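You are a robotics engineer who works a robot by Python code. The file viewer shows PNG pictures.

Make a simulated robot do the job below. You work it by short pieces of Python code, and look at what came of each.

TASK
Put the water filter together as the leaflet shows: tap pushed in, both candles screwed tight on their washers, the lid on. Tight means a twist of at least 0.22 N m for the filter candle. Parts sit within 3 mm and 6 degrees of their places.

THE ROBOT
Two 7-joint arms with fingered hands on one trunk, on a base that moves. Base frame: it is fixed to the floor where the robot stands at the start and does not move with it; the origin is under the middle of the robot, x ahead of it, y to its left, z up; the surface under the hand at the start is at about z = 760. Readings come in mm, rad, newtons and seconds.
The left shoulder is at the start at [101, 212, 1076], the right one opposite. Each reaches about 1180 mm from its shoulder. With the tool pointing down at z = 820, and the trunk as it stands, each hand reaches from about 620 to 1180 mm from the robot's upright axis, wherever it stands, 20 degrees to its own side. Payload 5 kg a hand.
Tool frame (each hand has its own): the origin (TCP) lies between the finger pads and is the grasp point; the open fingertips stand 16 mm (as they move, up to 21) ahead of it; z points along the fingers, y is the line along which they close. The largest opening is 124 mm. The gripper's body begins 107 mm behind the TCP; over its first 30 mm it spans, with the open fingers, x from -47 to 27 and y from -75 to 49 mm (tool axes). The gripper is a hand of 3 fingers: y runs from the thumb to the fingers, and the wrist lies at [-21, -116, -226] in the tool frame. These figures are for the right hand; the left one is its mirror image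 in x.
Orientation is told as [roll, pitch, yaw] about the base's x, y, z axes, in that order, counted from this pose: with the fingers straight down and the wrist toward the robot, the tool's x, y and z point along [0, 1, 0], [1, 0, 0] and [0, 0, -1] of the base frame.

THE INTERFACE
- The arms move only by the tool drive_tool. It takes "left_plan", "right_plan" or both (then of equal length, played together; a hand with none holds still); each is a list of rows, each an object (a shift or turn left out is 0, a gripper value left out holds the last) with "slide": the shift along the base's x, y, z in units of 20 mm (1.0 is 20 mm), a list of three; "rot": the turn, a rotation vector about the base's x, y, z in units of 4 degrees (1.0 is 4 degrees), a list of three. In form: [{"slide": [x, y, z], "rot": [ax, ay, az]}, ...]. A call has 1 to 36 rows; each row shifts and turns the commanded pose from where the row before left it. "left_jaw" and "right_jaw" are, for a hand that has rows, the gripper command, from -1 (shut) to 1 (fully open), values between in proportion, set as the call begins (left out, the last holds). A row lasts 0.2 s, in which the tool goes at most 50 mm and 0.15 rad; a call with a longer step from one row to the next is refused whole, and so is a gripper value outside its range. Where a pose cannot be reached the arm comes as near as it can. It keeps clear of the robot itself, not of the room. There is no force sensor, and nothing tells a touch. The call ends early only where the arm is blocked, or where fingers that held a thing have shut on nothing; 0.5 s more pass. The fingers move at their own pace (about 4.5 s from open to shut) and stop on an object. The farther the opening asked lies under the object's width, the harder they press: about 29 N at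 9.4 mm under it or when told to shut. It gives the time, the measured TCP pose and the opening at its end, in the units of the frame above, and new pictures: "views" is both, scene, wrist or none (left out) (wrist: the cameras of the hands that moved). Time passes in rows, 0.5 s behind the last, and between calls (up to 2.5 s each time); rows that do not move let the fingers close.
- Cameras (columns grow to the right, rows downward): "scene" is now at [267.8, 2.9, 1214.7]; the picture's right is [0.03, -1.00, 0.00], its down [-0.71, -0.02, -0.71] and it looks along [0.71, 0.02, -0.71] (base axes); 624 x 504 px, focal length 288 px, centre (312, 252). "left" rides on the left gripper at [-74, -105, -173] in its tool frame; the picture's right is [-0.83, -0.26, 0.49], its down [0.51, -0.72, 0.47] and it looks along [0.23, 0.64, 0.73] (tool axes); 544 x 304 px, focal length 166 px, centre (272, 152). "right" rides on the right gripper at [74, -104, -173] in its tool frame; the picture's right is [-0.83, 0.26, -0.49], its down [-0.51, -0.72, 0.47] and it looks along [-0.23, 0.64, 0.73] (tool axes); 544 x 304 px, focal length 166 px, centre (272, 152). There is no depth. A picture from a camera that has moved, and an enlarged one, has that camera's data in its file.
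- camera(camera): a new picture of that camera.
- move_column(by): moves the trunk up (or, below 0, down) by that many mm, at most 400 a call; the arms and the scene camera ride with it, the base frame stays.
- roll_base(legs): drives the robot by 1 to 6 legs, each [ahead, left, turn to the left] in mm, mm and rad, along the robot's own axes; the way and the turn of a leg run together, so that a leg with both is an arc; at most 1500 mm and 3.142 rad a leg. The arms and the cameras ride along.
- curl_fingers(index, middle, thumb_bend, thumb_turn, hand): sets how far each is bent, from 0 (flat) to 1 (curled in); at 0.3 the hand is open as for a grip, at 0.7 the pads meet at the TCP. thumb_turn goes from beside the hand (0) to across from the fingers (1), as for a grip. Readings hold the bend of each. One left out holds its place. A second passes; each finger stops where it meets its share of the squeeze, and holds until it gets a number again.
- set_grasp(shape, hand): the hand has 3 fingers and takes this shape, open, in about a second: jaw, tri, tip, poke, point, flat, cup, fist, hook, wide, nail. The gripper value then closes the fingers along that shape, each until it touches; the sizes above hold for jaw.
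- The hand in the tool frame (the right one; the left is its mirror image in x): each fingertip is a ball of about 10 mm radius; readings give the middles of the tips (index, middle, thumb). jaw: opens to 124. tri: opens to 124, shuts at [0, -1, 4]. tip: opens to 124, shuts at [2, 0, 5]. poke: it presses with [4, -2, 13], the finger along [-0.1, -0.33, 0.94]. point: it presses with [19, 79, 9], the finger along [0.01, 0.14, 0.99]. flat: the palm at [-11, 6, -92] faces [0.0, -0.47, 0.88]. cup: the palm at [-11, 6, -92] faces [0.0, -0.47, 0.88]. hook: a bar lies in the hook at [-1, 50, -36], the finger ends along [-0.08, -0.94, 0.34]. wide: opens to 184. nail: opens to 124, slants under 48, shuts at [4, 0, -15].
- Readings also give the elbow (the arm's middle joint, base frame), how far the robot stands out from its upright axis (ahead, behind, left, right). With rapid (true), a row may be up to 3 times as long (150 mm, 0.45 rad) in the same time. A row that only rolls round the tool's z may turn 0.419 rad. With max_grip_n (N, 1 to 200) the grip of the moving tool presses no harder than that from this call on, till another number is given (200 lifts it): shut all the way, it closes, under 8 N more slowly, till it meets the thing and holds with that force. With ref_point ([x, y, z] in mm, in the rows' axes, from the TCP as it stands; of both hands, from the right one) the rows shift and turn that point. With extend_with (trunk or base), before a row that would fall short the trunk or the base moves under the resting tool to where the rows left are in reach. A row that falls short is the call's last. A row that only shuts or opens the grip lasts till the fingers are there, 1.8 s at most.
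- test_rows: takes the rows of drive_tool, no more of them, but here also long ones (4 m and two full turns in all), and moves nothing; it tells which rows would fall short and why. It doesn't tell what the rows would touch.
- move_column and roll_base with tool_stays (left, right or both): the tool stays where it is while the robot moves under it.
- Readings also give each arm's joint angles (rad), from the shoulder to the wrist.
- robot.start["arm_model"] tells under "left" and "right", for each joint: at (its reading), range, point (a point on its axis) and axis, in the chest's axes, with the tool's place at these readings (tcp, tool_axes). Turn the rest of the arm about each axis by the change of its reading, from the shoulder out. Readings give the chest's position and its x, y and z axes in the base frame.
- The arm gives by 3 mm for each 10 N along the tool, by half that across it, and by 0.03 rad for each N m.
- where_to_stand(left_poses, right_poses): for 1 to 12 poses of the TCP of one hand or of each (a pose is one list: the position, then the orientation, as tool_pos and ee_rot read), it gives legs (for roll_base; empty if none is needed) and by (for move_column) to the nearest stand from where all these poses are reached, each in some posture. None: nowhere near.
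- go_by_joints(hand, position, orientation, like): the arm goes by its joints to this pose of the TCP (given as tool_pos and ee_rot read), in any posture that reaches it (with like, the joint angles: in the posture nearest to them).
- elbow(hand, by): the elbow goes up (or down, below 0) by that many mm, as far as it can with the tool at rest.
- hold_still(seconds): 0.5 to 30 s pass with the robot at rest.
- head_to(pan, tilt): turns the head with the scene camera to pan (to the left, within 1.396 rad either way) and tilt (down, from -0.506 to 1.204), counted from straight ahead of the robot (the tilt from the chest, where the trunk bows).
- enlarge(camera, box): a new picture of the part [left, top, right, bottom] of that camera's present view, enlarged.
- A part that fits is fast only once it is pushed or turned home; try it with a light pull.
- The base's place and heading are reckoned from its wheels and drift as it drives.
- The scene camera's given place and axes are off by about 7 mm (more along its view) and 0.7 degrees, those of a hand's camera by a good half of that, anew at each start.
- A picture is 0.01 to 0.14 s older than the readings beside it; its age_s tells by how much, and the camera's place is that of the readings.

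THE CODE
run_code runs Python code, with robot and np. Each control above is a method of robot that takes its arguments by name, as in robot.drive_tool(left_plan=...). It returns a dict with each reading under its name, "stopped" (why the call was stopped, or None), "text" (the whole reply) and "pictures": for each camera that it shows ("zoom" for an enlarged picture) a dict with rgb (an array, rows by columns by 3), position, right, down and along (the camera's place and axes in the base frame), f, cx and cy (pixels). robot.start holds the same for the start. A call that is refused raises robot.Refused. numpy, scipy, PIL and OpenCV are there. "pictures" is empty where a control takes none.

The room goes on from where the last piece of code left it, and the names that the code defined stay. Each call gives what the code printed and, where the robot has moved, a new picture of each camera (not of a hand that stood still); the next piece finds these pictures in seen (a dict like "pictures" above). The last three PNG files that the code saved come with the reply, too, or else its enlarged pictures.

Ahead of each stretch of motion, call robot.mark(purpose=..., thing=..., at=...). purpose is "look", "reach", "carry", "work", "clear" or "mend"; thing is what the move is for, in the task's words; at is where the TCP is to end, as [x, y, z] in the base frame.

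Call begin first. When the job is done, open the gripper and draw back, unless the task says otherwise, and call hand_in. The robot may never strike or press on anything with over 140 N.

Request:
begin()

```text
The code runs in /workdir/runs/start0.
clock: 0.0
left_tool_pos: [644.0, 417.0, 1087.9]
left_ee_rot: [0.001, 0.001, 0.0]
left_finger_gap: 123.5
left_shape: jaw
left_bend: [0.3, 0.3, 0.3, 0.97]
left_fingertips: [[-8.1, 70.3, 4.5], [15.6, 71.4, 5.7], [0.1, -72.2, 1.4]]
left_joint angles: [1.597, 1.016, -0.141, 2.054, 1.171, -1.984, 0.527]
left_elbow: [330.4, 615.4, 959.3]
right_tool_pos: [775.2, -190.3, 1120.7]
right_ee_rot: [0.0, -0.001, 0.002]
right_finger_gap: 123.6
right_shape: jaw
right_bend: [0.3, 0.3, 0.3, 0.97]
right_fingertips: [[8.6, 71.6, 3.8], [-16.5, 71.6, 4.8], [0.2, -71.8, 1.6]]
right_joint angles: [1.998, 0.602, -0.627, 1.822, 0.939, -2.011, 0.74]
right_elbow: [501.5, -465.2, 1021.1]
trunk travel left (down, up): [-265.0, 299.0]
robot x, y, heading: [-2.0, -2.7, -0.001]
stands out: [871.0, 298.0, 711.0, 561.0]
chest position: [85.0, 0.4, 1088.1]
chest axes: [[0.8022, 0.0, -0.5971], [0.0, 1.0, 0.0], [0.5971, 0.0, 0.8022]]
head pan, tilt: [0.033, 0.785]
at 0 s; pictures: scene, right, left
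```

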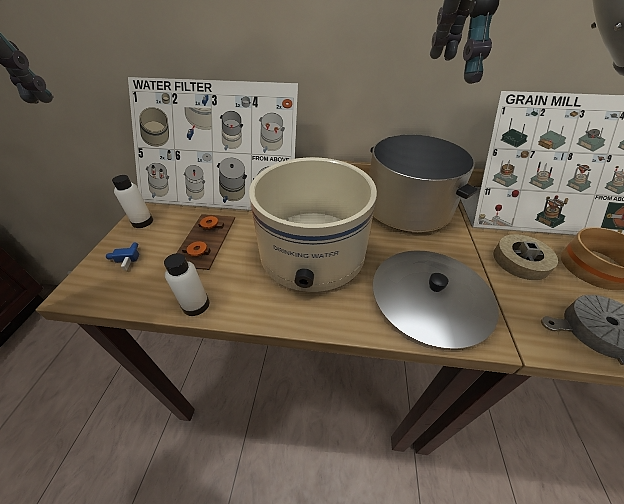

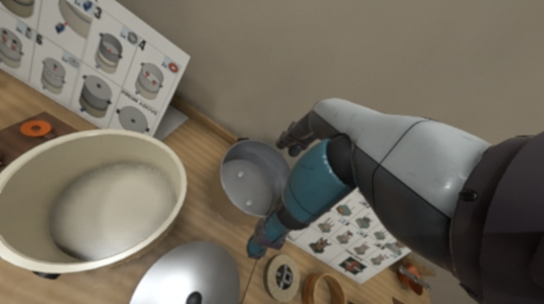

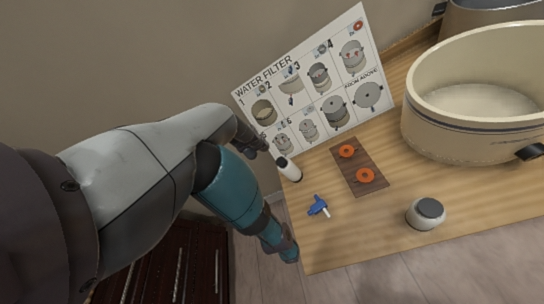

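```python
from PIL import Image
import cv2
def save(p,name): Image.fromarray(p['rgb']).save(name)
r=robot.enlarge(camera='scene',box=[120,70,310,220]); save(r['pictures']['zoom'],'a.png')
print(r['pictures']['zoom']['rgb'].shape)
r=robot.enlarge(camera='scene',box=[128,88,216,152]); save(r['pictures']['zoom'],'b.png')
r=robot.enlarge(camera='scene',box=[208,90,298,156]); save(r['pictures']['zoom'],'c.png')
print(robot.start.keys()); print(robot.start['arm_model'])
print(r['text'])
```

```text
(504, 624, 3)
dict_keys(['stopped', 'text', 'clock', 'left_tool_pos', 'left_ee_rot', 'left_finger_gap', 'left_shape', 'left_bend', 'left_fingertips', 'left_joint angles', 'left_elbow', 'right_tool_pos', 'right_ee_rot', 'right_finger_gap', 'right_shape', 'right_bend', 'right_fingertips', 'right_joint angles', 'right_elbow', 'trunk travel left (down, up)', 'robot x, y, heading', 'stands out', 'chest position', 'chest axes', 'head pan, tilt', 'pictures', 'arm_model'])
{'left': {'at': [1.5975, 1.01578, -0.14067, 2.05355, 1.17181, -1.98426, 0.52639], 'range': [[-1.15192, 2.96706], [-0.40143, 2.56563], [-2.56563, 2.56563], [0.03491, 2.51327], [-2.86234, 2.86234], [-2.00713, 2.00713], [-3.00197, 3.00197]], 'point': [[20.0, 127.9, 0.0], [20.0, 211.7, 0.0], [95.6, 333.7, 2.0], [275.4, 615.6, 42.4], [270.7, 576.4, 182.8], [221.9, 438.3, 444.9], [274.7, 438.3, 429.4]], 'axis': [[0.0, -1.0, 0.0], [-0.0267, 0.0, 0.9996], [-0.5268, -0.8499, -0.0141], [0.8449, -0.5218, -0.1177], [0.1625, 0.46, -0.873], [-0.1415, -0.8647, -0.4819], [-0.9595, 0.0, 0.2817]], 'slides': [False, False, False, False, False, False, False], 'tcp': [449.4, 417.0, 333.0], 'tool_axes': [[-0.0001, 1.0, -0.0002], [0.8024, 0.0001, 0.5968], [0.5968, -0.0001, -0.8024]]}, 'right': {'at': [1.9984, 0.60196, -0.62745, 1.82282, 0.93969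, -2.0101, 0.73985], 'range': [[-1.15192, 2.96706], [-0.40143, 2.56563], [-2.56563, 2.56563], [0.03491, 2.51327], [-2.86234, 2.86234], [-2.00713, 2.00713], [-3.00197, 3.00197]], 'point': [[20.0, -128.0, 0.0], [20.0, -211.7, 0.0], [127.6, -293.0, 49.1], [377.6, -465.3, 194.9], [372.4, -394.5, 322.3], [306.5, -211.3, 551.0], [359.3, -211.3, 535.5]], 'axis': [[0.0, -1.0, 0.0], [0.4148, 0.0, -0.9099], [0.75, -0.5663, 0.3418], [-0.6606, -0.6672, 0.3441], [-0.2193, 0.6098, 0.7616], [0.1898, -0.739, 0.6464], [0.9594, -0.0002, -0.282]], 'slides': [False, False, False, False, False, False, False], 'tcp': [534.0, -190.0, 439.1], 'tool_axes': [[0.0004, 1.0, 0.0005], [0.8026, -0.0006, 0.5965], [0.5965, 0.0002, -0.8026]]}}
6.93 times; it has an f, cx and cy of its own
at 0 s; pictures: a.png, b.png, c.png
```

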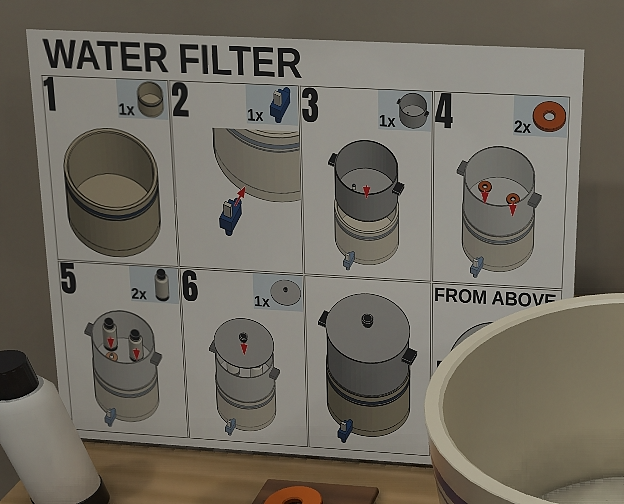

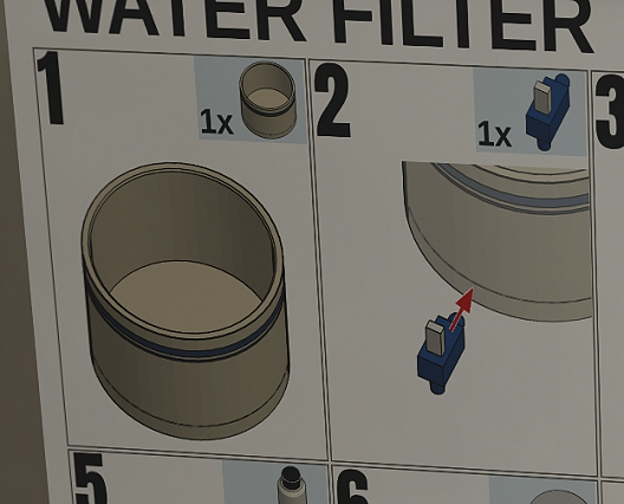

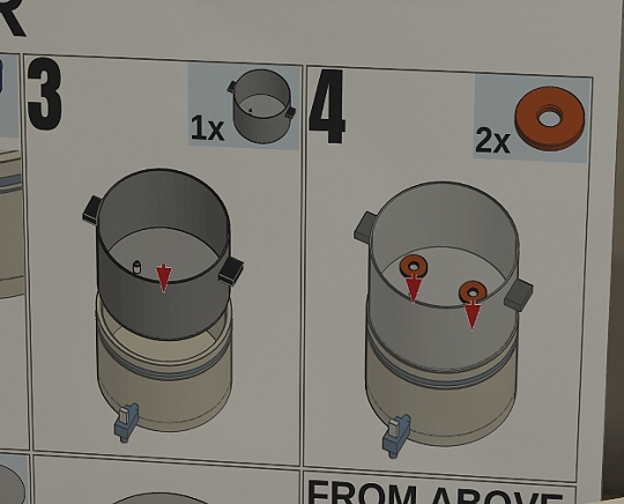

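```python
def zoom(cam,box,name=None,gain=1.0):
    r=robot.enlarge(camera=cam,box=list(box)); p=r['pictures']['zoom']
    if name:
        Image.fromarray(np.clip(p['rgb'].astype(float)*gain,0,255).astype(np.uint8)).save(name)
    return p
z=zoom('scene',[132,143,216,211],'a.png',1.5)
z=zoom('scene',[208,146,296,216],'b.png',1.5)
z=zoom('left',[310,60,410,135],'c.png',1.3)
```

```text
at 0 s; pictures: a.png, b.png, c.png
```

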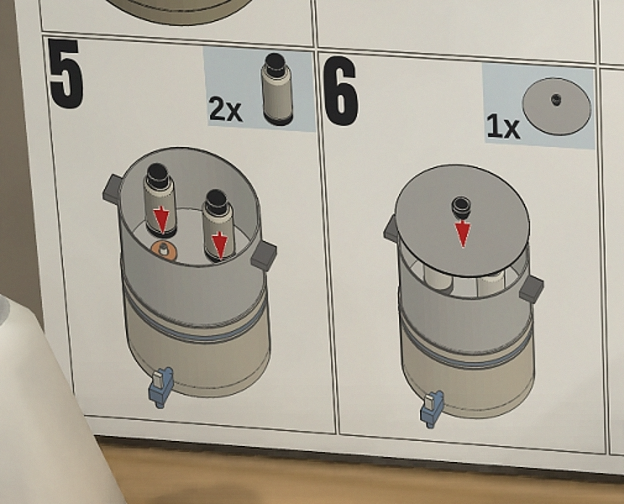

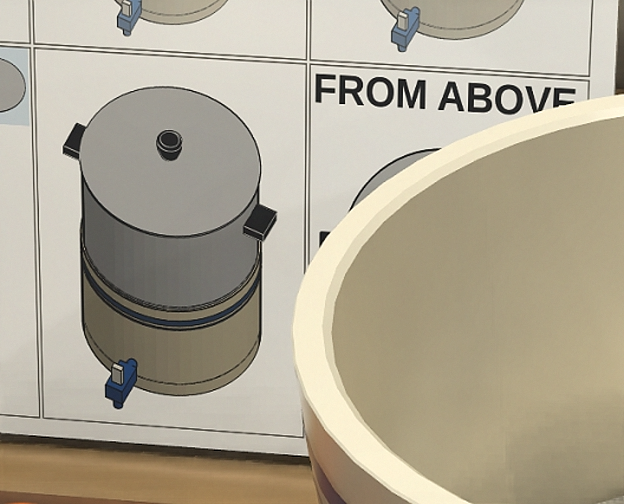

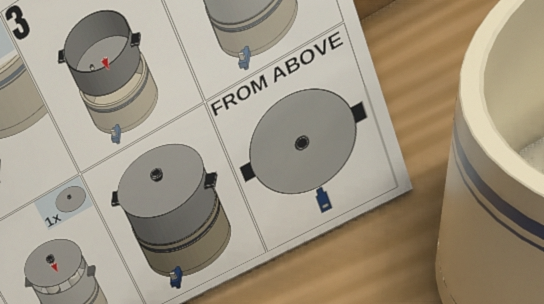

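```python
z1=zoom('scene',[90,225,160,281],'a.png',1.3)
z2=zoom('scene',[160,200,250,273],'b.png',1.3)
z3=zoom('scene',[140,245,236,322],'c.png',1.3)
```

```text
at 0 s; pictures: a.png, b.png, c.png
```

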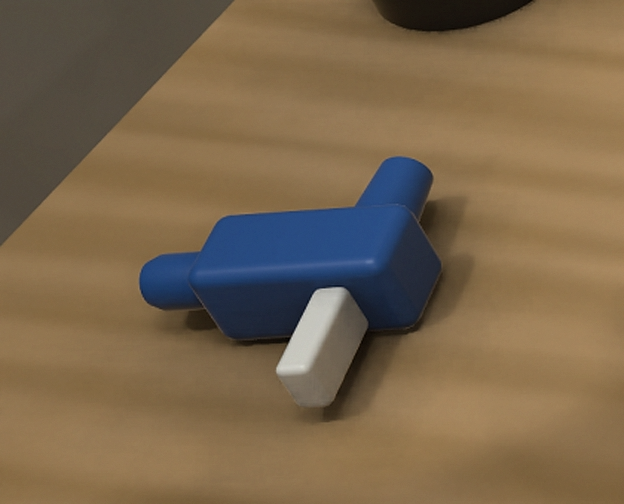

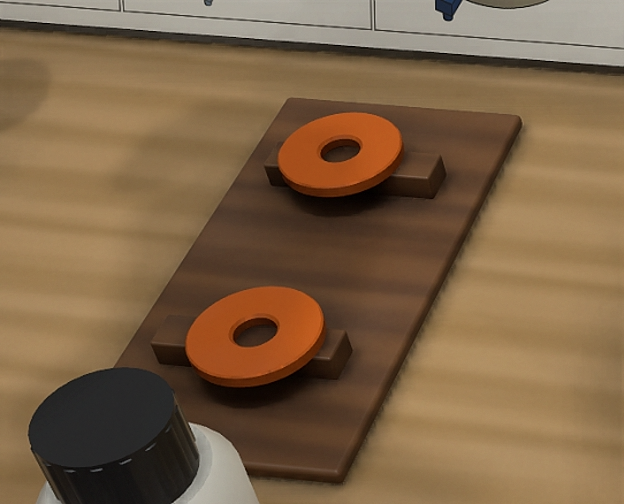

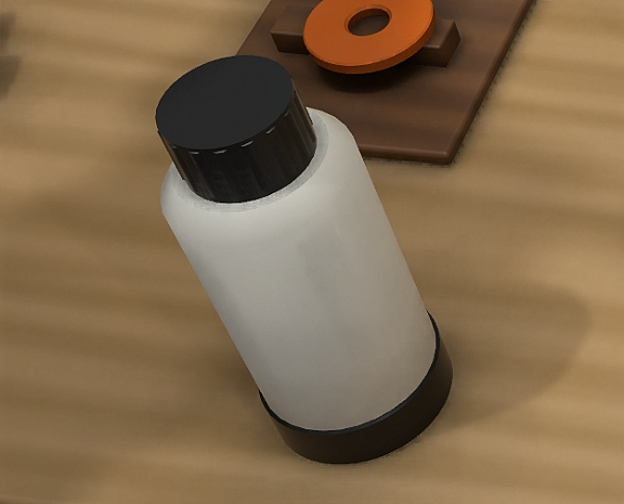

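```python
z4=zoom('scene',[230,145,400,300],'a.png',1.3)
z5=zoom('scene',[355,125,495,240],'b.png',1.5)
z6=zoom('scene',[360,240,510,360],'c.png',1.3)
```

```text
at 0 s; pictures: a.png, b.png, c.png
```

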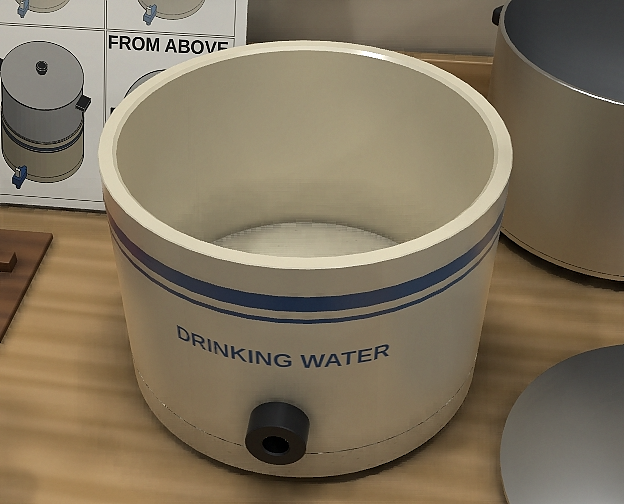

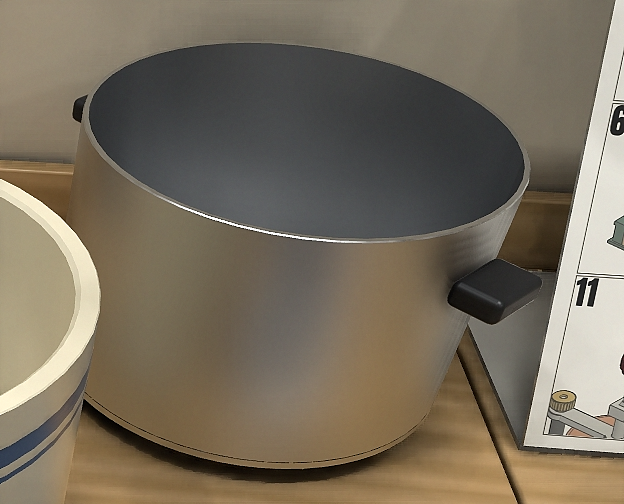

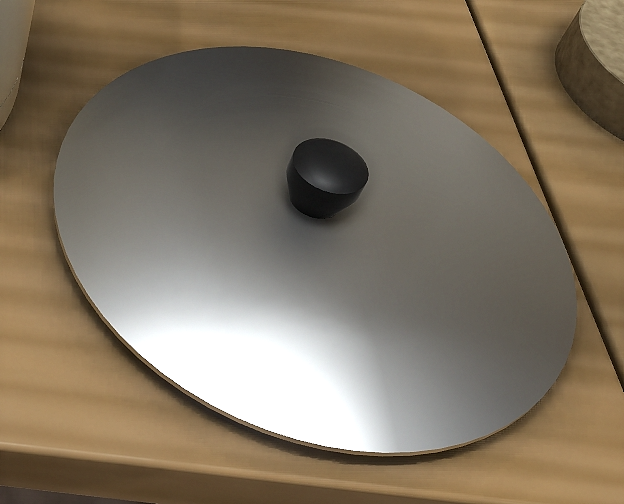

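```python
z7=zoom('right',[200,125,340,225],'a.png',1.5)
z8=zoom('left',[275,170,375,230],'b.png',1.3)
z9=zoom('scene',[275,255,335,303],'c.png',1.8)
for k,p in robot.start['pictures'].items(): print(k,{a:b for a,b in p.items() if a!='rgb'})
print({a:b for a,b in z9.items() if a!='rgb'})
```

```text
scene {'position': array([ 267.8,    2.9, 1214.7]), 'right': array([ 0.034 , -0.9994,  0.    ]), 'down': array([-0.7072, -0.024 , -0.7066]), 'along': array([ 0.7062,  0.024 , -0.7076]), 'f': 288.3, 'cx': 312.0, 'cy': 252.0, 'age_s': 0.032}
right {'position': array([ 671.9, -115.9, 1294.9]), 'right': array([ 0.2612, -0.8302,  0.4925]), 'down': array([-0.7222, -0.5067, -0.4709]), 'along': array([ 0.6405, -0.2327, -0.7319]), 'f': 165.5, 'cx': 272.0, 'cy': 152.0, 'age_s': 0.043}
left {'position': array([ 540.3,  342.9, 1260.3]), 'right': array([-0.2619, -0.8306, -0.4914]), 'down': array([-0.7218,  0.5066, -0.4716]), 'along': array([ 0.6407,  0.2312, -0.7322]), 'f': 165.5, 'cx': 272.0, 'cy': 152.0, 'age_s': 0.049}
{'position': array([ 267.8,    2.9, 1214.7]), 'right': array([ 0.034 , -0.9994,  0.    ]), 'down': array([-0.7072, -0.024 , -0.7066]), 'along': array([ 0.7062,  0.024 , -0.7076]), 'f': 2997.9, 'cx': 384.8, 'cy': -28.8, 'age_s': 0.032}
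at 0 s; pictures: a.png, b.png, c.png
```

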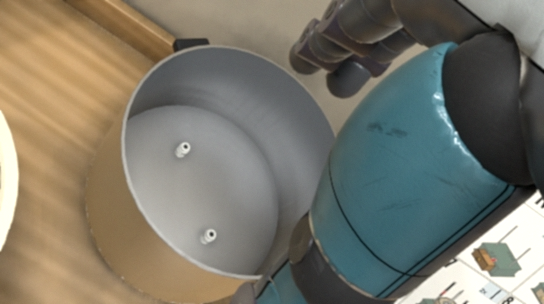

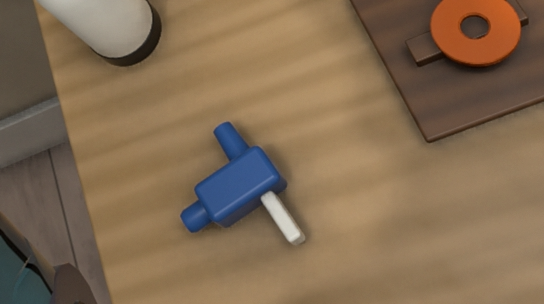

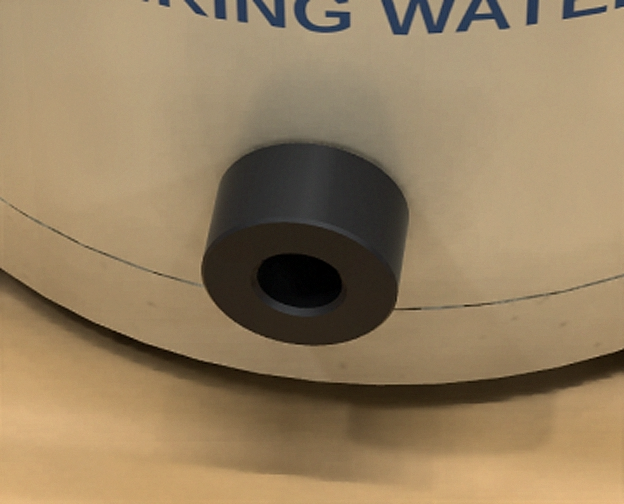

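```python
import time, pickle
from scipy.spatial.transform import Rotation as Rot
from scipy.optimize import least_squares
np.set_printoptions(precision=2,suppress=True,linewidth=150)
def ray(p,u,v):
    d=np.array(p['along'])+np.array(p['right'])*(u-p['cx'])/p['f']+np.array(p['down'])*(v-p['cy'])/p['f']
    return np.array(p['position'],float),d/np.linalg.norm(d)
def onz(p,u,v,z):
    o,d=ray(p,u,v); return o+d*(z-o[2])/d[2]
def proj(p,X):
    X=np.asarray(X,float)-p['position']
    w=X@p['along']
    return np.stack([p['cx']+p['f']*(X@p['right'])/w,p['cy']+p['f']*(X@p['down'])/w],-1)
def tri(obs):
    A=np.zeros((3,3));b=np.zeros(3);rs=[]
    for p,u,v in obs:
        o,d=ray(p,u,v);M=np.eye(3)-np.outer(d,d);A+=M;b+=M@o;rs.append((o,M))
    X=np.linalg.solve(A,b)
    return X,[round(float(np.linalg.norm(M@(X-o))),2) for o,M in rs]
def mosaic(cam,n=4):
    W,H=(624,504) if cam=='scene' else (544,304)
    out=np.zeros((H*n,W*n,3),np.uint8);p0=None
    for i in range(n):
        for j in range(n):
            z=robot.enlarge(camera=cam,box=[j*W//n,i*H//n,(j+1)*W//n,(i+1)*H//n])['pictures']['zoom']
            out[i*H:(i+1)*H,j*W:(j+1)*W]=z['rgb']
            if p0 is None:p0=dict(z)
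    p0['rgb']=out;return p0
t=time.time()
M0={c:mosaic(c) for c in ['scene','left','right']}
print(time.time()-t)
for c in M0: print(c,M0[c]['f'],M0[c]['cx'],M0[c]['cy']); save(M0[c],c+'0.png')
```

```text
13.149724960327148
scene 1153.0 1248.0 1008.0
left 661.9 1088.0 608.0
right 661.9 1088.0 608.0
at 0 s; pictures: none, as the robot has not moved
```

View /workdir/runs/start0/scene0.png

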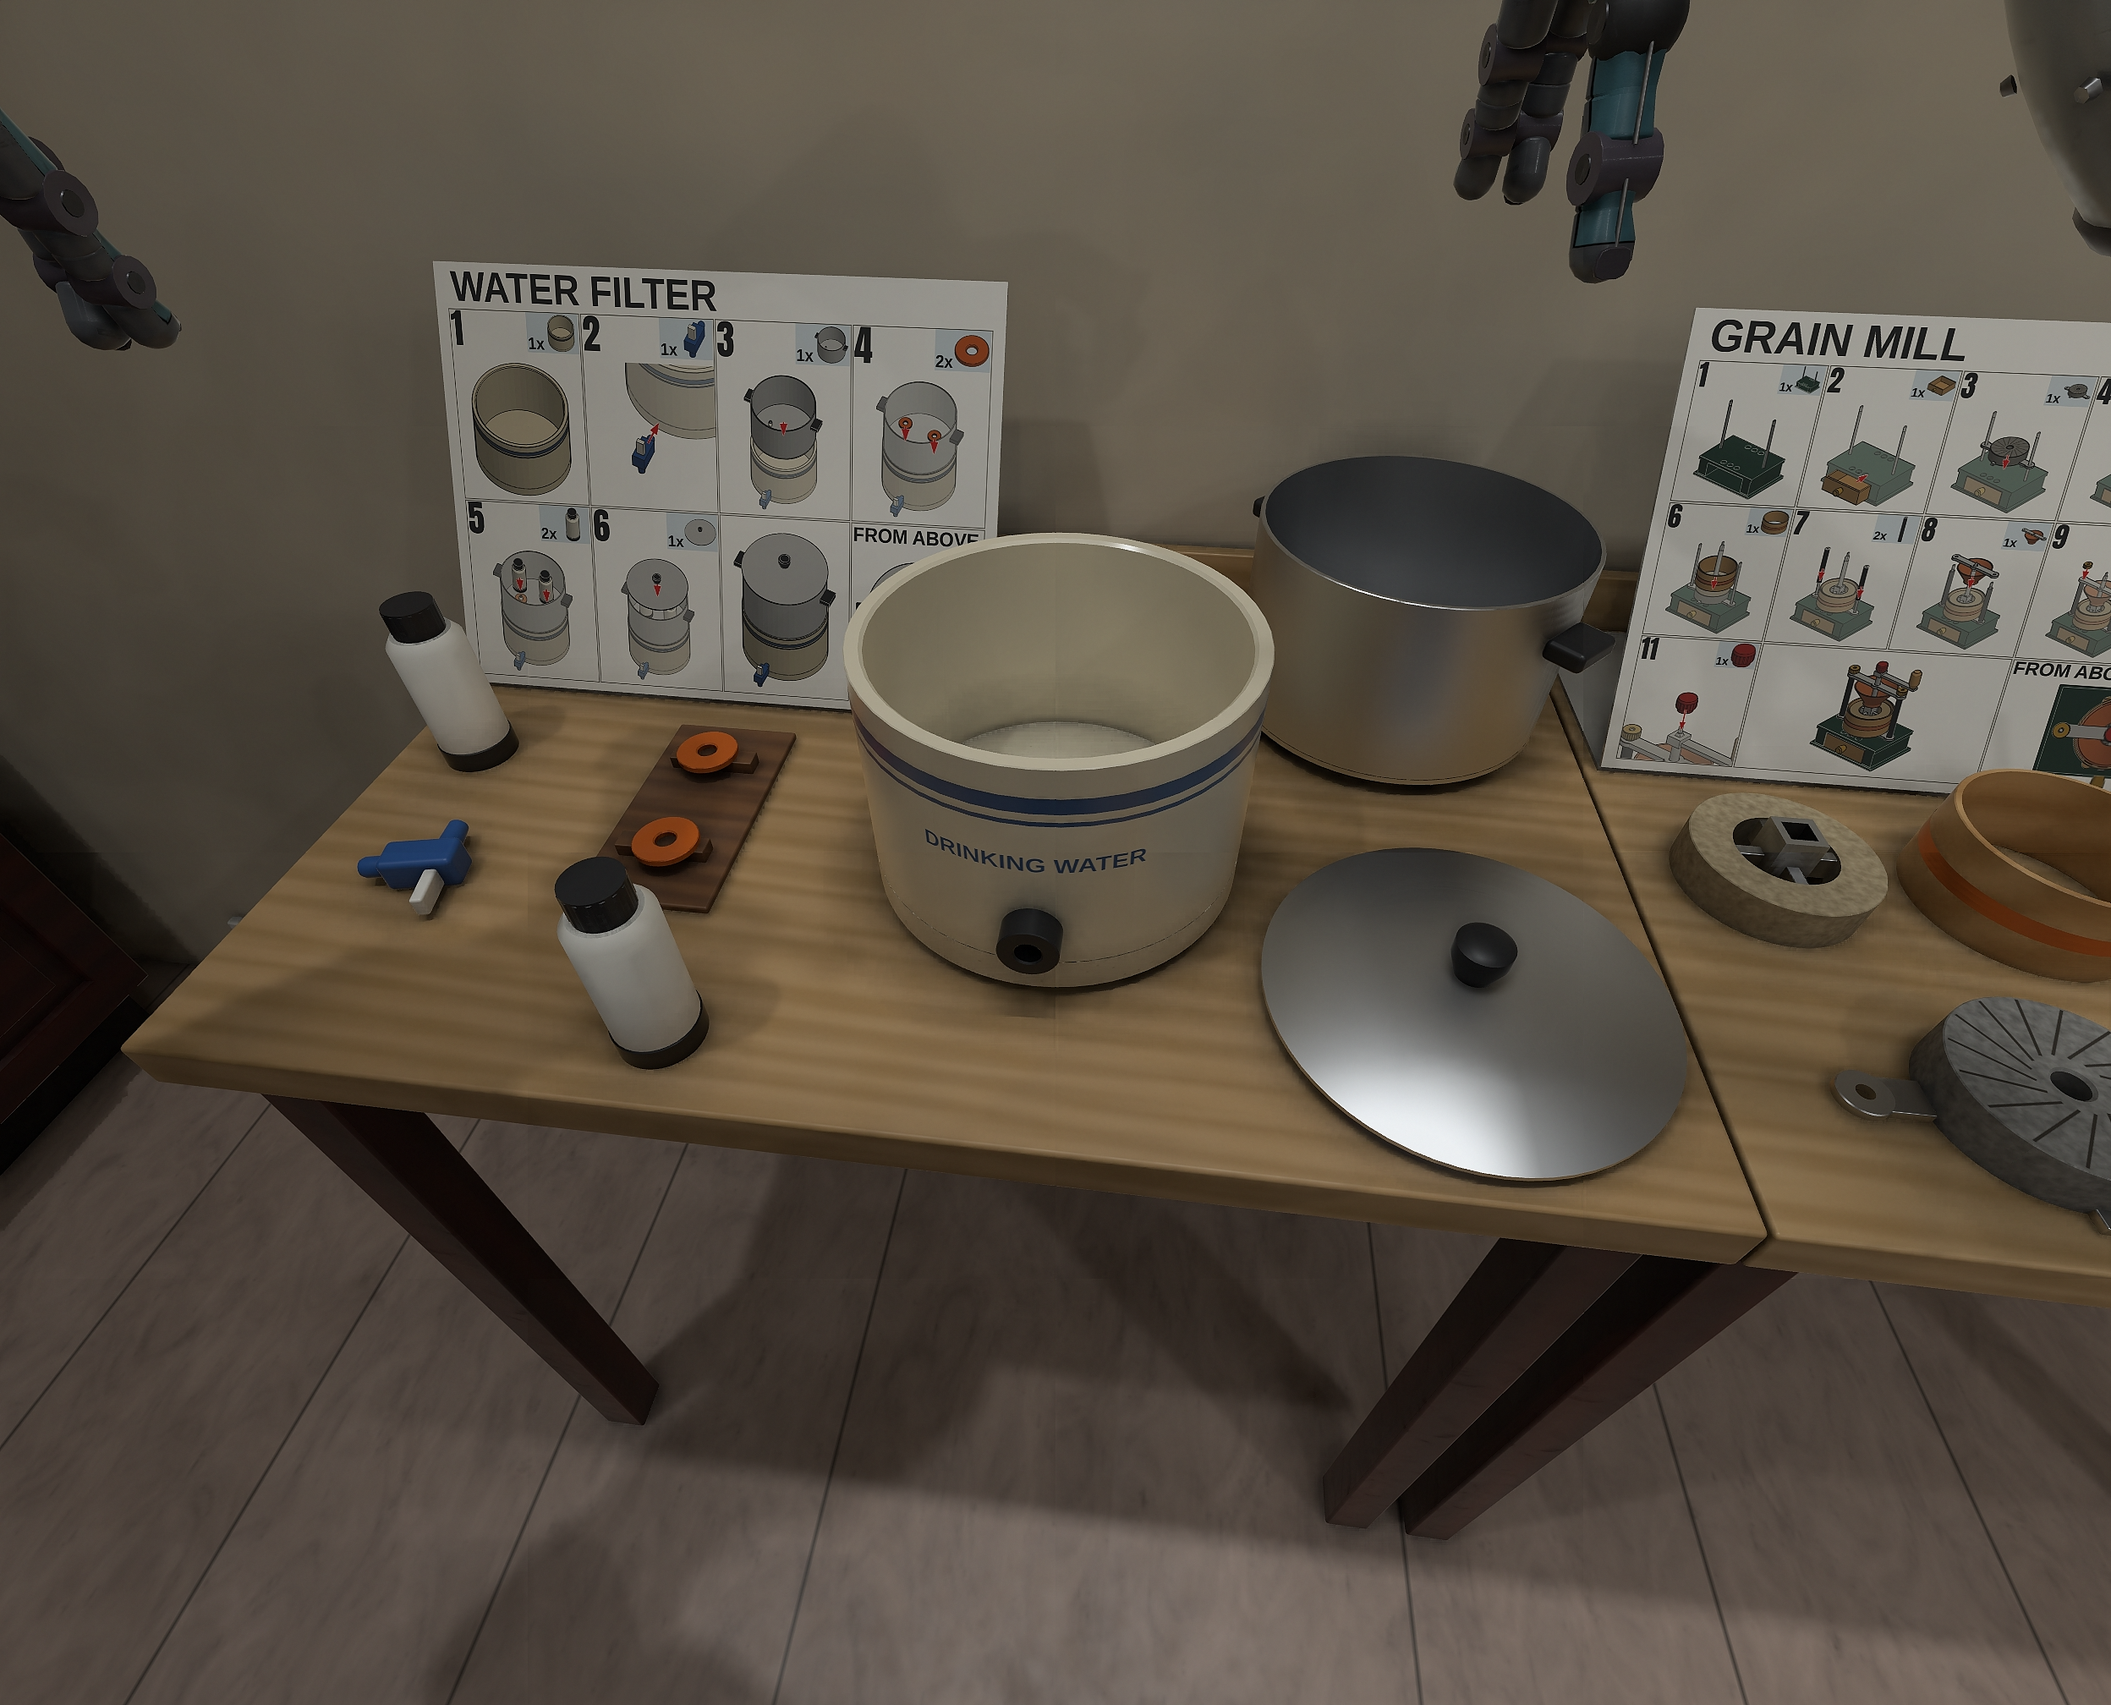

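View /workdir/runs/start0/left0.png

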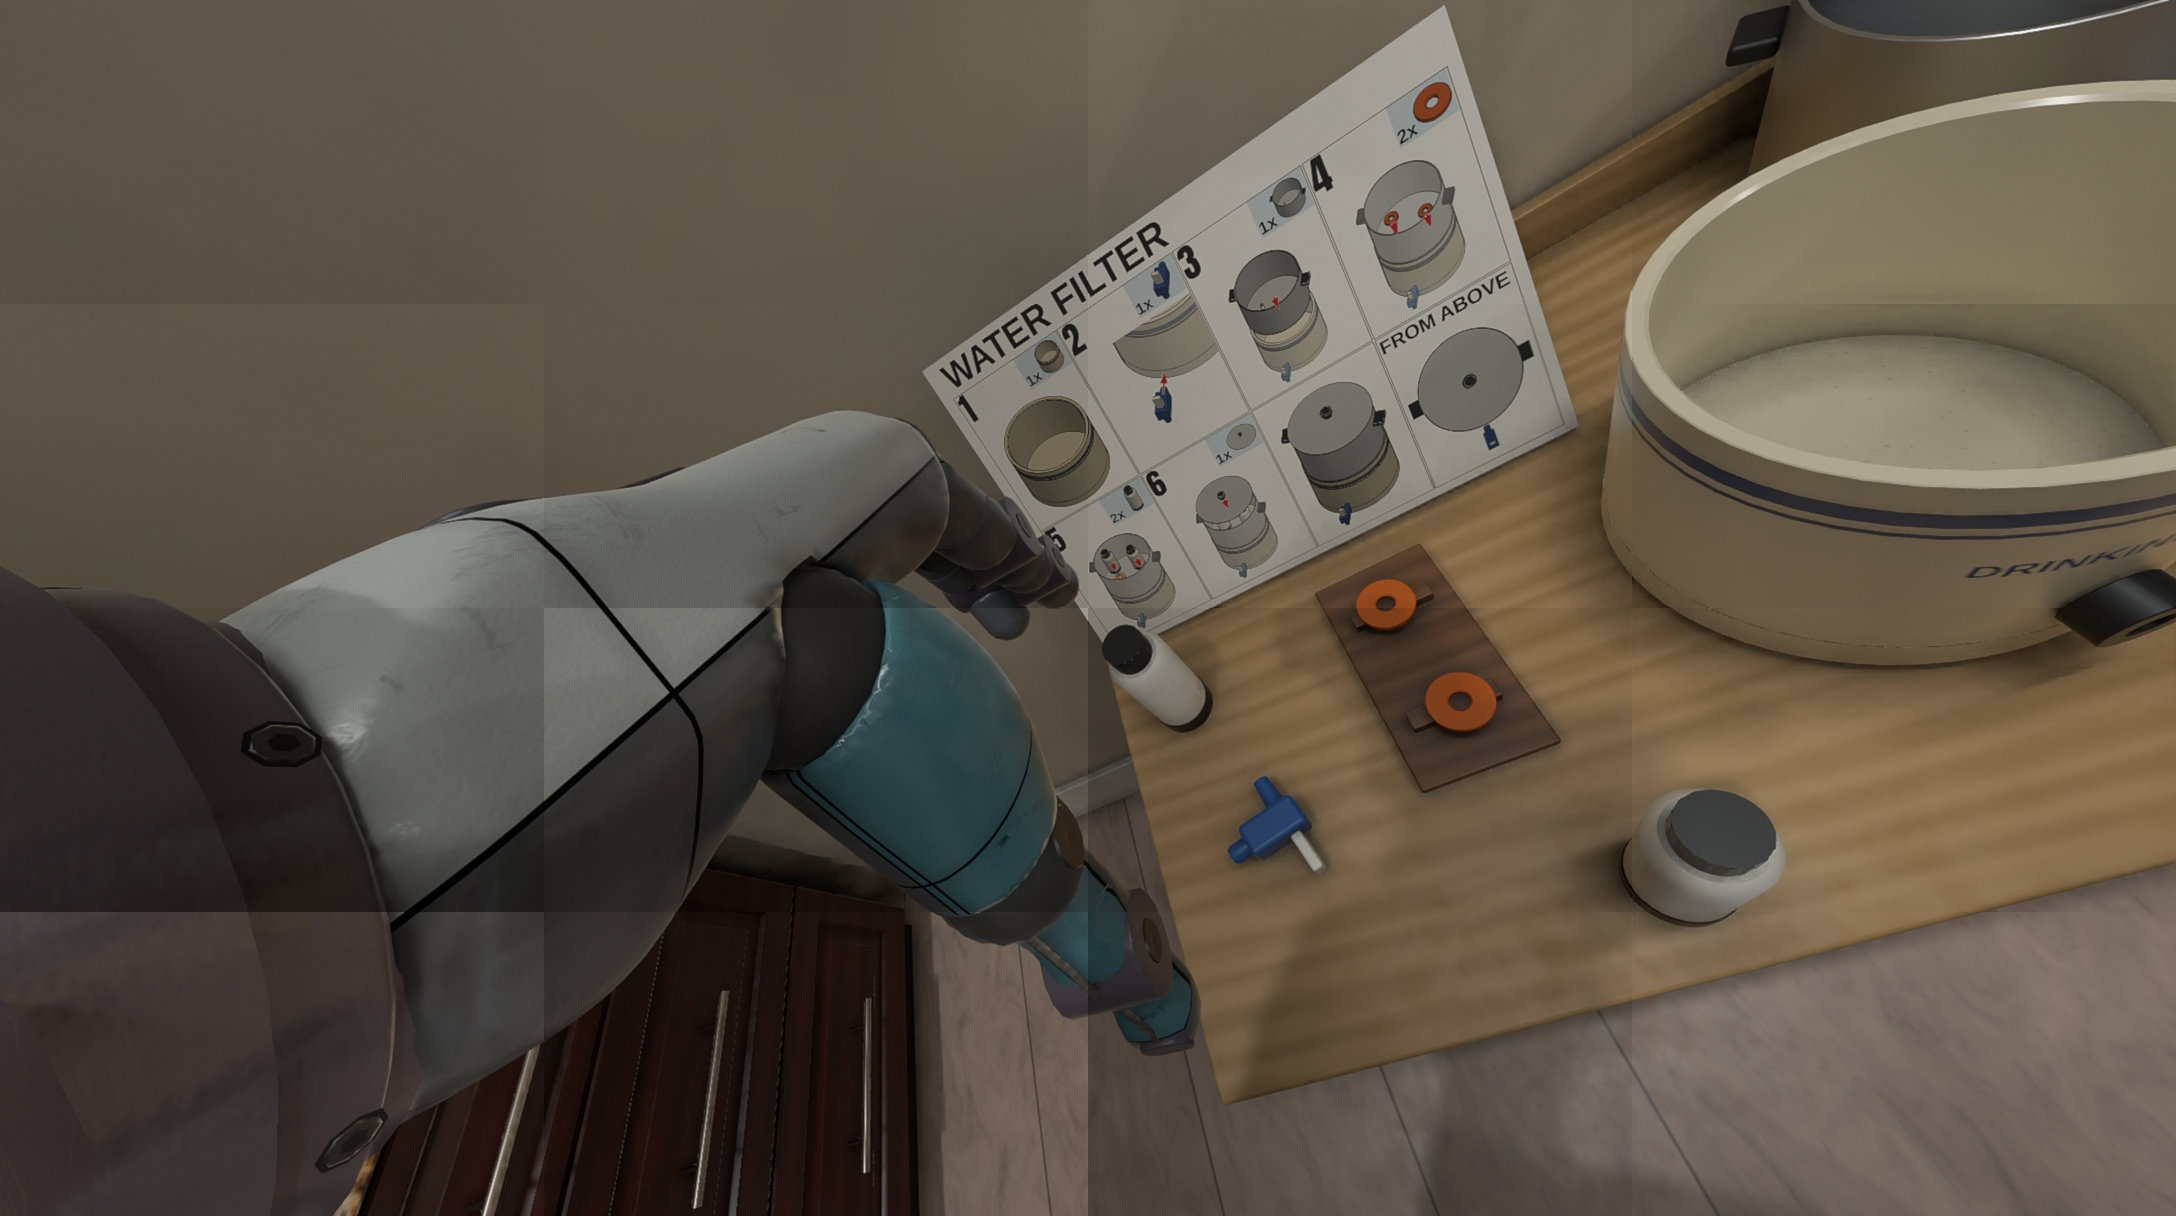

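View /workdir/runs/start0/right0.png

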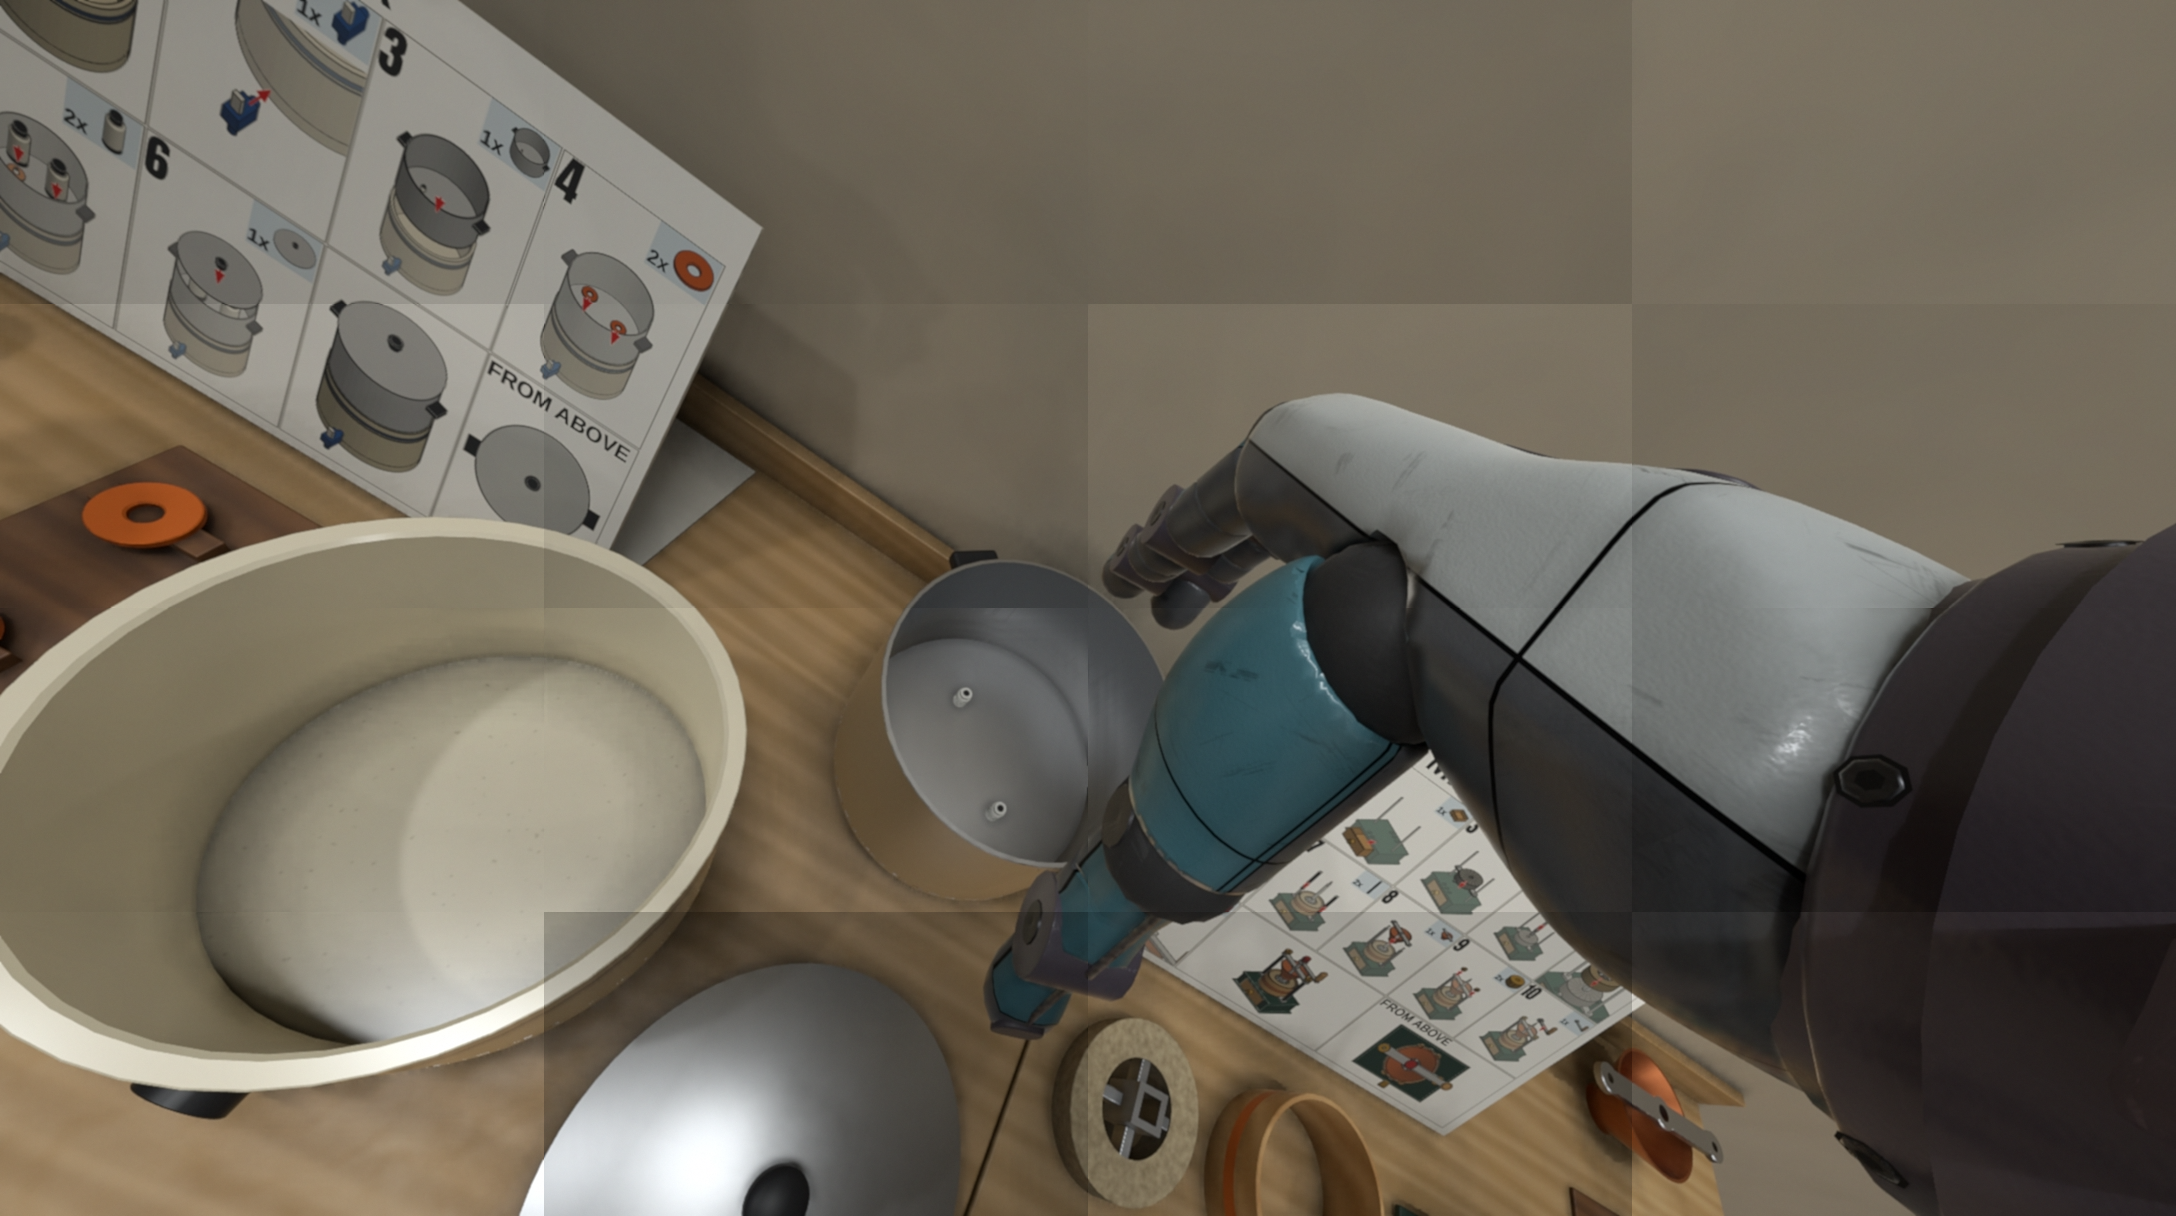

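```python
S,L,R_=M0['scene'],M0['left'],M0['right']
k=2496/2149
def s(u,v): return (S,u*k,v*k)
pts={'leafTL':[s(441,266),(L,922,372)],
'leafTR':[s(1025.5,287.5),(L,1445,5),(R_,763,228)],
'wfar':[s(720,763),(L,1386,603),(R_,146,513)],
'wnear':[s(677.5,854),(L,1460,701)],
'tabcorner':[s(123,1067),(L,1224,1104)],
'bFL':[s(694,738),(L,1315,594)],
'bFR':[s(810,747),(L,1421,544),(R_,181,445)],
'bNR':[s(722,924),(L,1560,740)],
'c1top':[s(601,894),(L,1724,829)],
'c2top':[s(414,617),(L,1123,645)],
'knob':[s(1513,962),(R_,776,1200)],
'gm':[s(1830,846),(R_,1150,1110)],
'lever':[s(425,915),(L,1319,866)],
'sock':[s(1046,969),(L,2155,620)],
}
for n,o in pts.items(): print(n,*tri(o))
print(onz(*s(1799,1255),760),onz(*s(123,1067),760))
```

```text
leafTL [1066.31  485.87 1016.94] [2.86, 2.86]
leafTR [1025.49   61.24 1021.01] [5.76, 2.95, 4.77]
wfar [810.88 271.03 772.87] [4.31, 3.31, 4.13]
wnear [715.67 270.23 772.94] [2.9, 2.9]
tabcorner [558.34 532.52 752.85] [2.1, 2.1]
bFL [858.2  308.3  755.47] [3.07, 3.07]
bFR [825.29 230.31 804.62] [34.63, 3.43, 37.49]
bNR [671.08 233.19 756.58] [2.39, 2.39]
c1top [580.11 233.04 879.14] [2.12, 2.12]
c2top [826.7  450.38 873.85] [2.55, 2.55]
knob [ 624.71 -224.31  792.32] [1.59, 1.59]
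gm [ 729.18 -452.51  787.84] [1.04, 1.04]
lever [658.99 406.71 771.17] [2.27, 2.27]
sock [597.31  26.65 814.03] [3.86, 3.86]
[ 478.33 -327.66  760.  ] [552.47 526.   760.  ]
at 0 s; pictures: none, as the robot has not moved
```

```python
def rectify(p,O,U,V,w,h,res):
    # plane point O, unit axes U (cols), V (rows); res mm/px
    uu,vv=np.meshgrid((np.arange(w)+.5)*res,(np.arange(h)+.5)*res)
    X=O+uu[...,None]*U+vv[...,None]*V
    q=proj(p,X).astype(np.float32)-0.5
    front=((X-p['position'])@p['along'])>20
    q[~front]=-100
    im=cv2.remap(p['rgb'],q[...,0],q[...,1],cv2.INTER_CUBIC)
    H,W=p['rgb'].shape[:2]
    m=(q[...,0]>2)&(q[...,0]<W-3)&(q[...,1]>2)&(q[...,1]<H-3)
    return im,m
TL=tri(pts['leafTL'])[0];TR=tri(pts['leafTR'])[0]
P3,e=tri([s(774,687),(L,1345,513),(R_,332,437)]);print(P3,e)
U=(TR-TL);U[2]=0;U/=np.linalg.norm(U);V=P3-TL;V-=U*(V@U);V/=np.linalg.norm(V);print(U,V)
PL1=(TL-10*U-10*V,U,V,900,620,0.5)
ims=[rectify(M0[c],*PL1)[0] for c in M0]
Image.fromarray(np.vstack(ims)).resize((600,1240)).save('a.png')
PT=(np.array([1100,560,756.]),np.array([0,-1.,0]),np.array([-1.,0,0]),1100,660,1.0)
Image.fromarray(np.vstack([rectify(M0[c],*PT)[0] for c in M0])).resize((733,1320)).save('b.png')
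for n,o in {'g8':[s(1963,568),(R_,1391,897)],'g9':[s(2090,573),(R_,1461,945)],'gk':[s(1916,679),(R_,1306,954)]}.items(): print(n,*tri(o))
```

```text
[901.79 254.18 776.44] [5.75, 4.16, 4.36]
[-0.1 -1.   0. ] [-0.51  0.05 -0.86]
g8 [ 938.25 -610.15  867.94] [4.02, 4.02]
g9 [ 926.33 -688.93  873.22] [5.74, 5.74]
gk [ 878.37 -571.94  812.27] [0.05, 0.05]
at 0 s; pictures: a.png, b.png
```

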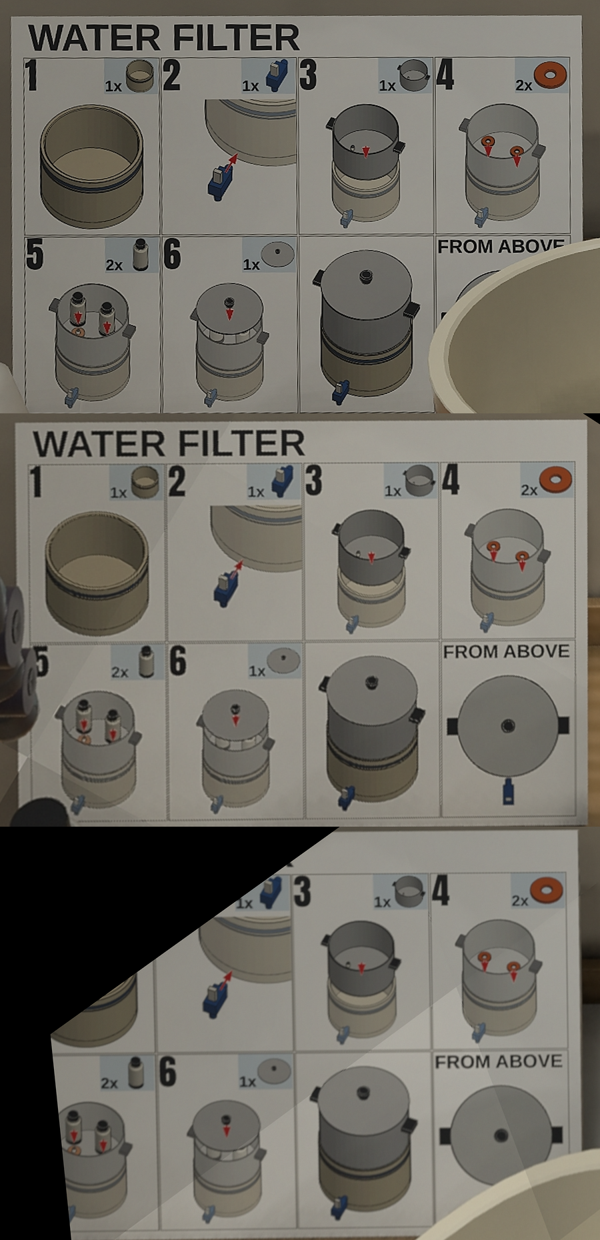

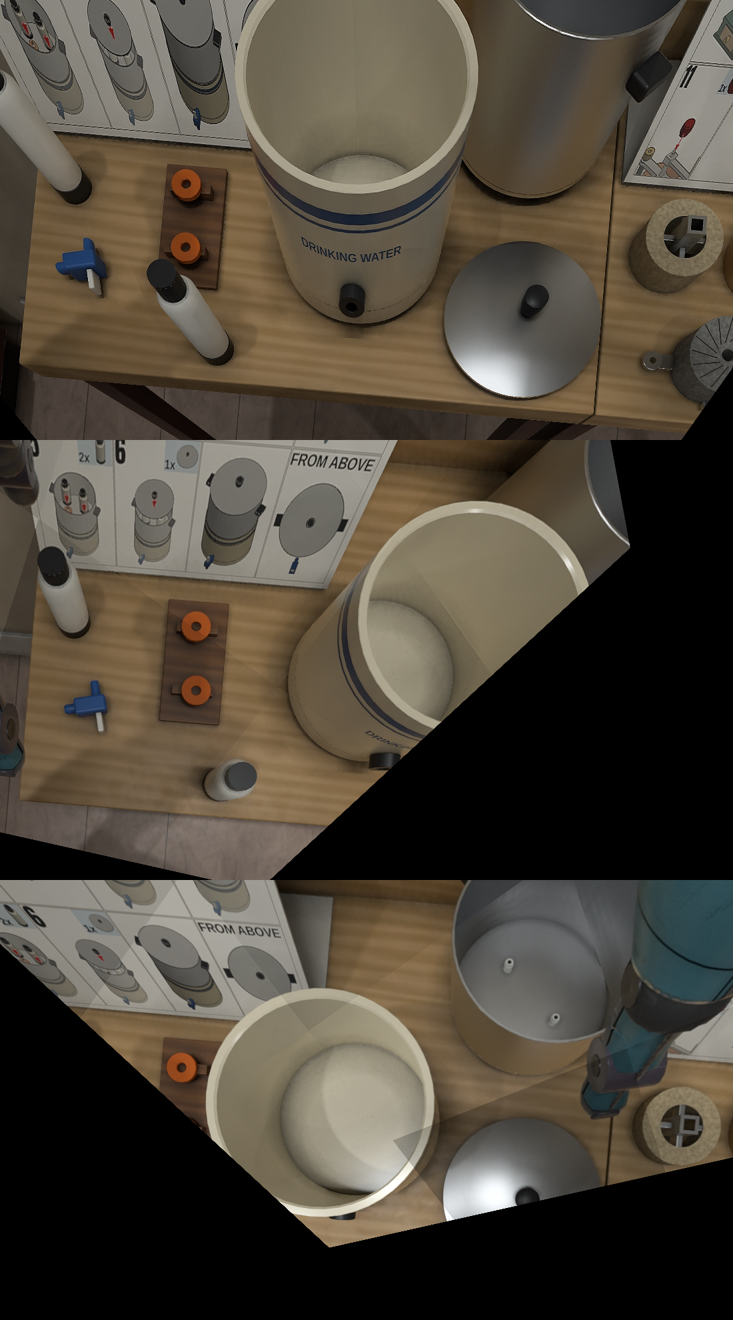

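```python
CAL={c:np.zeros(6) for c in ['scene','left','right']}
def corr(p,x=None,x2=None):
    if x is None: x=CAL[p['cam']]
    if x2 is None: x2=p.get('dv',np.zeros(6))
    x=x+x2
    Rm=np.stack([p['right'],p['down'],p['along']],1)
    u,_,vt=np.linalg.svd(Rm);Rm=u@vt
    q=dict(p);q['position']=p['position']+Rm@x[:3]
    R2=Rm@Rot.from_rotvec(x[3:]/1000).as_matrix()
    q['right'],q['down'],q['along']=R2.T
    return q
for c in M0: M0[c]['cam']=c
def gray(im):
    g=cv2.cvtColor(im,cv2.COLOR_RGB2GRAY).astype(np.float32)
    return cv2.GaussianBlur(g,(0,0),1.0)
def mkfeat(p,PL,mask,n=60,hs=20):
    im,m=rectify(p,*PL);g=gray(im)
    m=cv2.erode((m&mask).astype(np.uint8),np.ones((2*hs+3,2*hs+3)),borderValue=0)
    c=cv2.goodFeaturesToTrack(g,n,0.02,45,mask=m,blockSize=15)[:,0].astype(int)
    return [dict(uv=(u,v),T=g[v-hs:v+hs+1,u-hs:u+hs+1],X0=PL[0]+(u+.5)*PL[5]*PL[1]+(v+.5)*PL[5]*PL[2]) for u,v in c]
def match(p,PL,F,sr=40,thr=0.85):
    im,m=rectify(p,*PL);g=gray(im);out={}
    g=cv2.copyMakeBorder(g,80,80,80,80,cv2.BORDER_CONSTANT)
    for i,f in enumerate(F):
        u,v=f['uv'];hs=f['T'].shape[0]//2
        if not m[v,u]: continue
        w=g[80+v-hs-sr:80+v+hs+sr+1,80+u-hs-sr:80+u+hs+sr+1]
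        c=cv2.matchTemplate(w,f['T'],cv2.TM_CCOEFF_NORMED);_,mx,_,(a,b)=cv2.minMaxLoc(c)
        if mx<thr or a in(0,2*sr) or b in (0,2*sr): continue
        da=0.5*(c[b,a-1]-c[b,a+1])/(c[b,a-1]-2*c[b,a]+c[b,a+1]);db=0.5*(c[b-1,a]-c[b+1,a])/(c[b-1,a]-2*c[b,a]+c[b+1,a])
        X=PL[0]+(u+a+da-sr+.5)*PL[5]*PL[1]+(v+b+db-sr+.5)*PL[5]*PL[2]
        out[i]=proj(p,X)
    return out
mask=np.ones((620,900),bool);mask[350:,630:]=False;mask[540:,:50]=False
F1=mkfeat(S,PL1,mask,70)
g0=tri([s(1916,679),(R_,1306,954)])[0]
PL2=(g0-200*U-250*V,U,V,900,640,0.5)
ims=[rectify(M0[c],*PL2)[0] for c in ['scene','right']]
Image.fromarray(np.vstack(ims)).resize((600,853)).save('a.png')
mask=np.ones((640,900),bool);mask[590:]=False;mask[:,:90]=False
F2=mkfeat(S,PL2,mask,60)
VIEWS={'s0':S,'l0':L,'r0':R_};OBS=[]
def addleaf(vn,sr=40):
    p=VIEWS[vn]
    q=p if vn=='s0' else corr(p)
    n=[]
    for tag,PL,F in (('A',PL1,F1),('B',PL2,F2)):
        m=match(q,PL,F,sr);n.append(len(m))
        for i,uv in m.items(): OBS.append((vn,tag+str(i),uv,0.5))
    print(vn,n)
for vn in VIEWS: addleaf(vn)
```

```text
s0 [63, 59]
l0 [61, 0]
r0 [43, 35]
at 0 s; pictures: a.png
```

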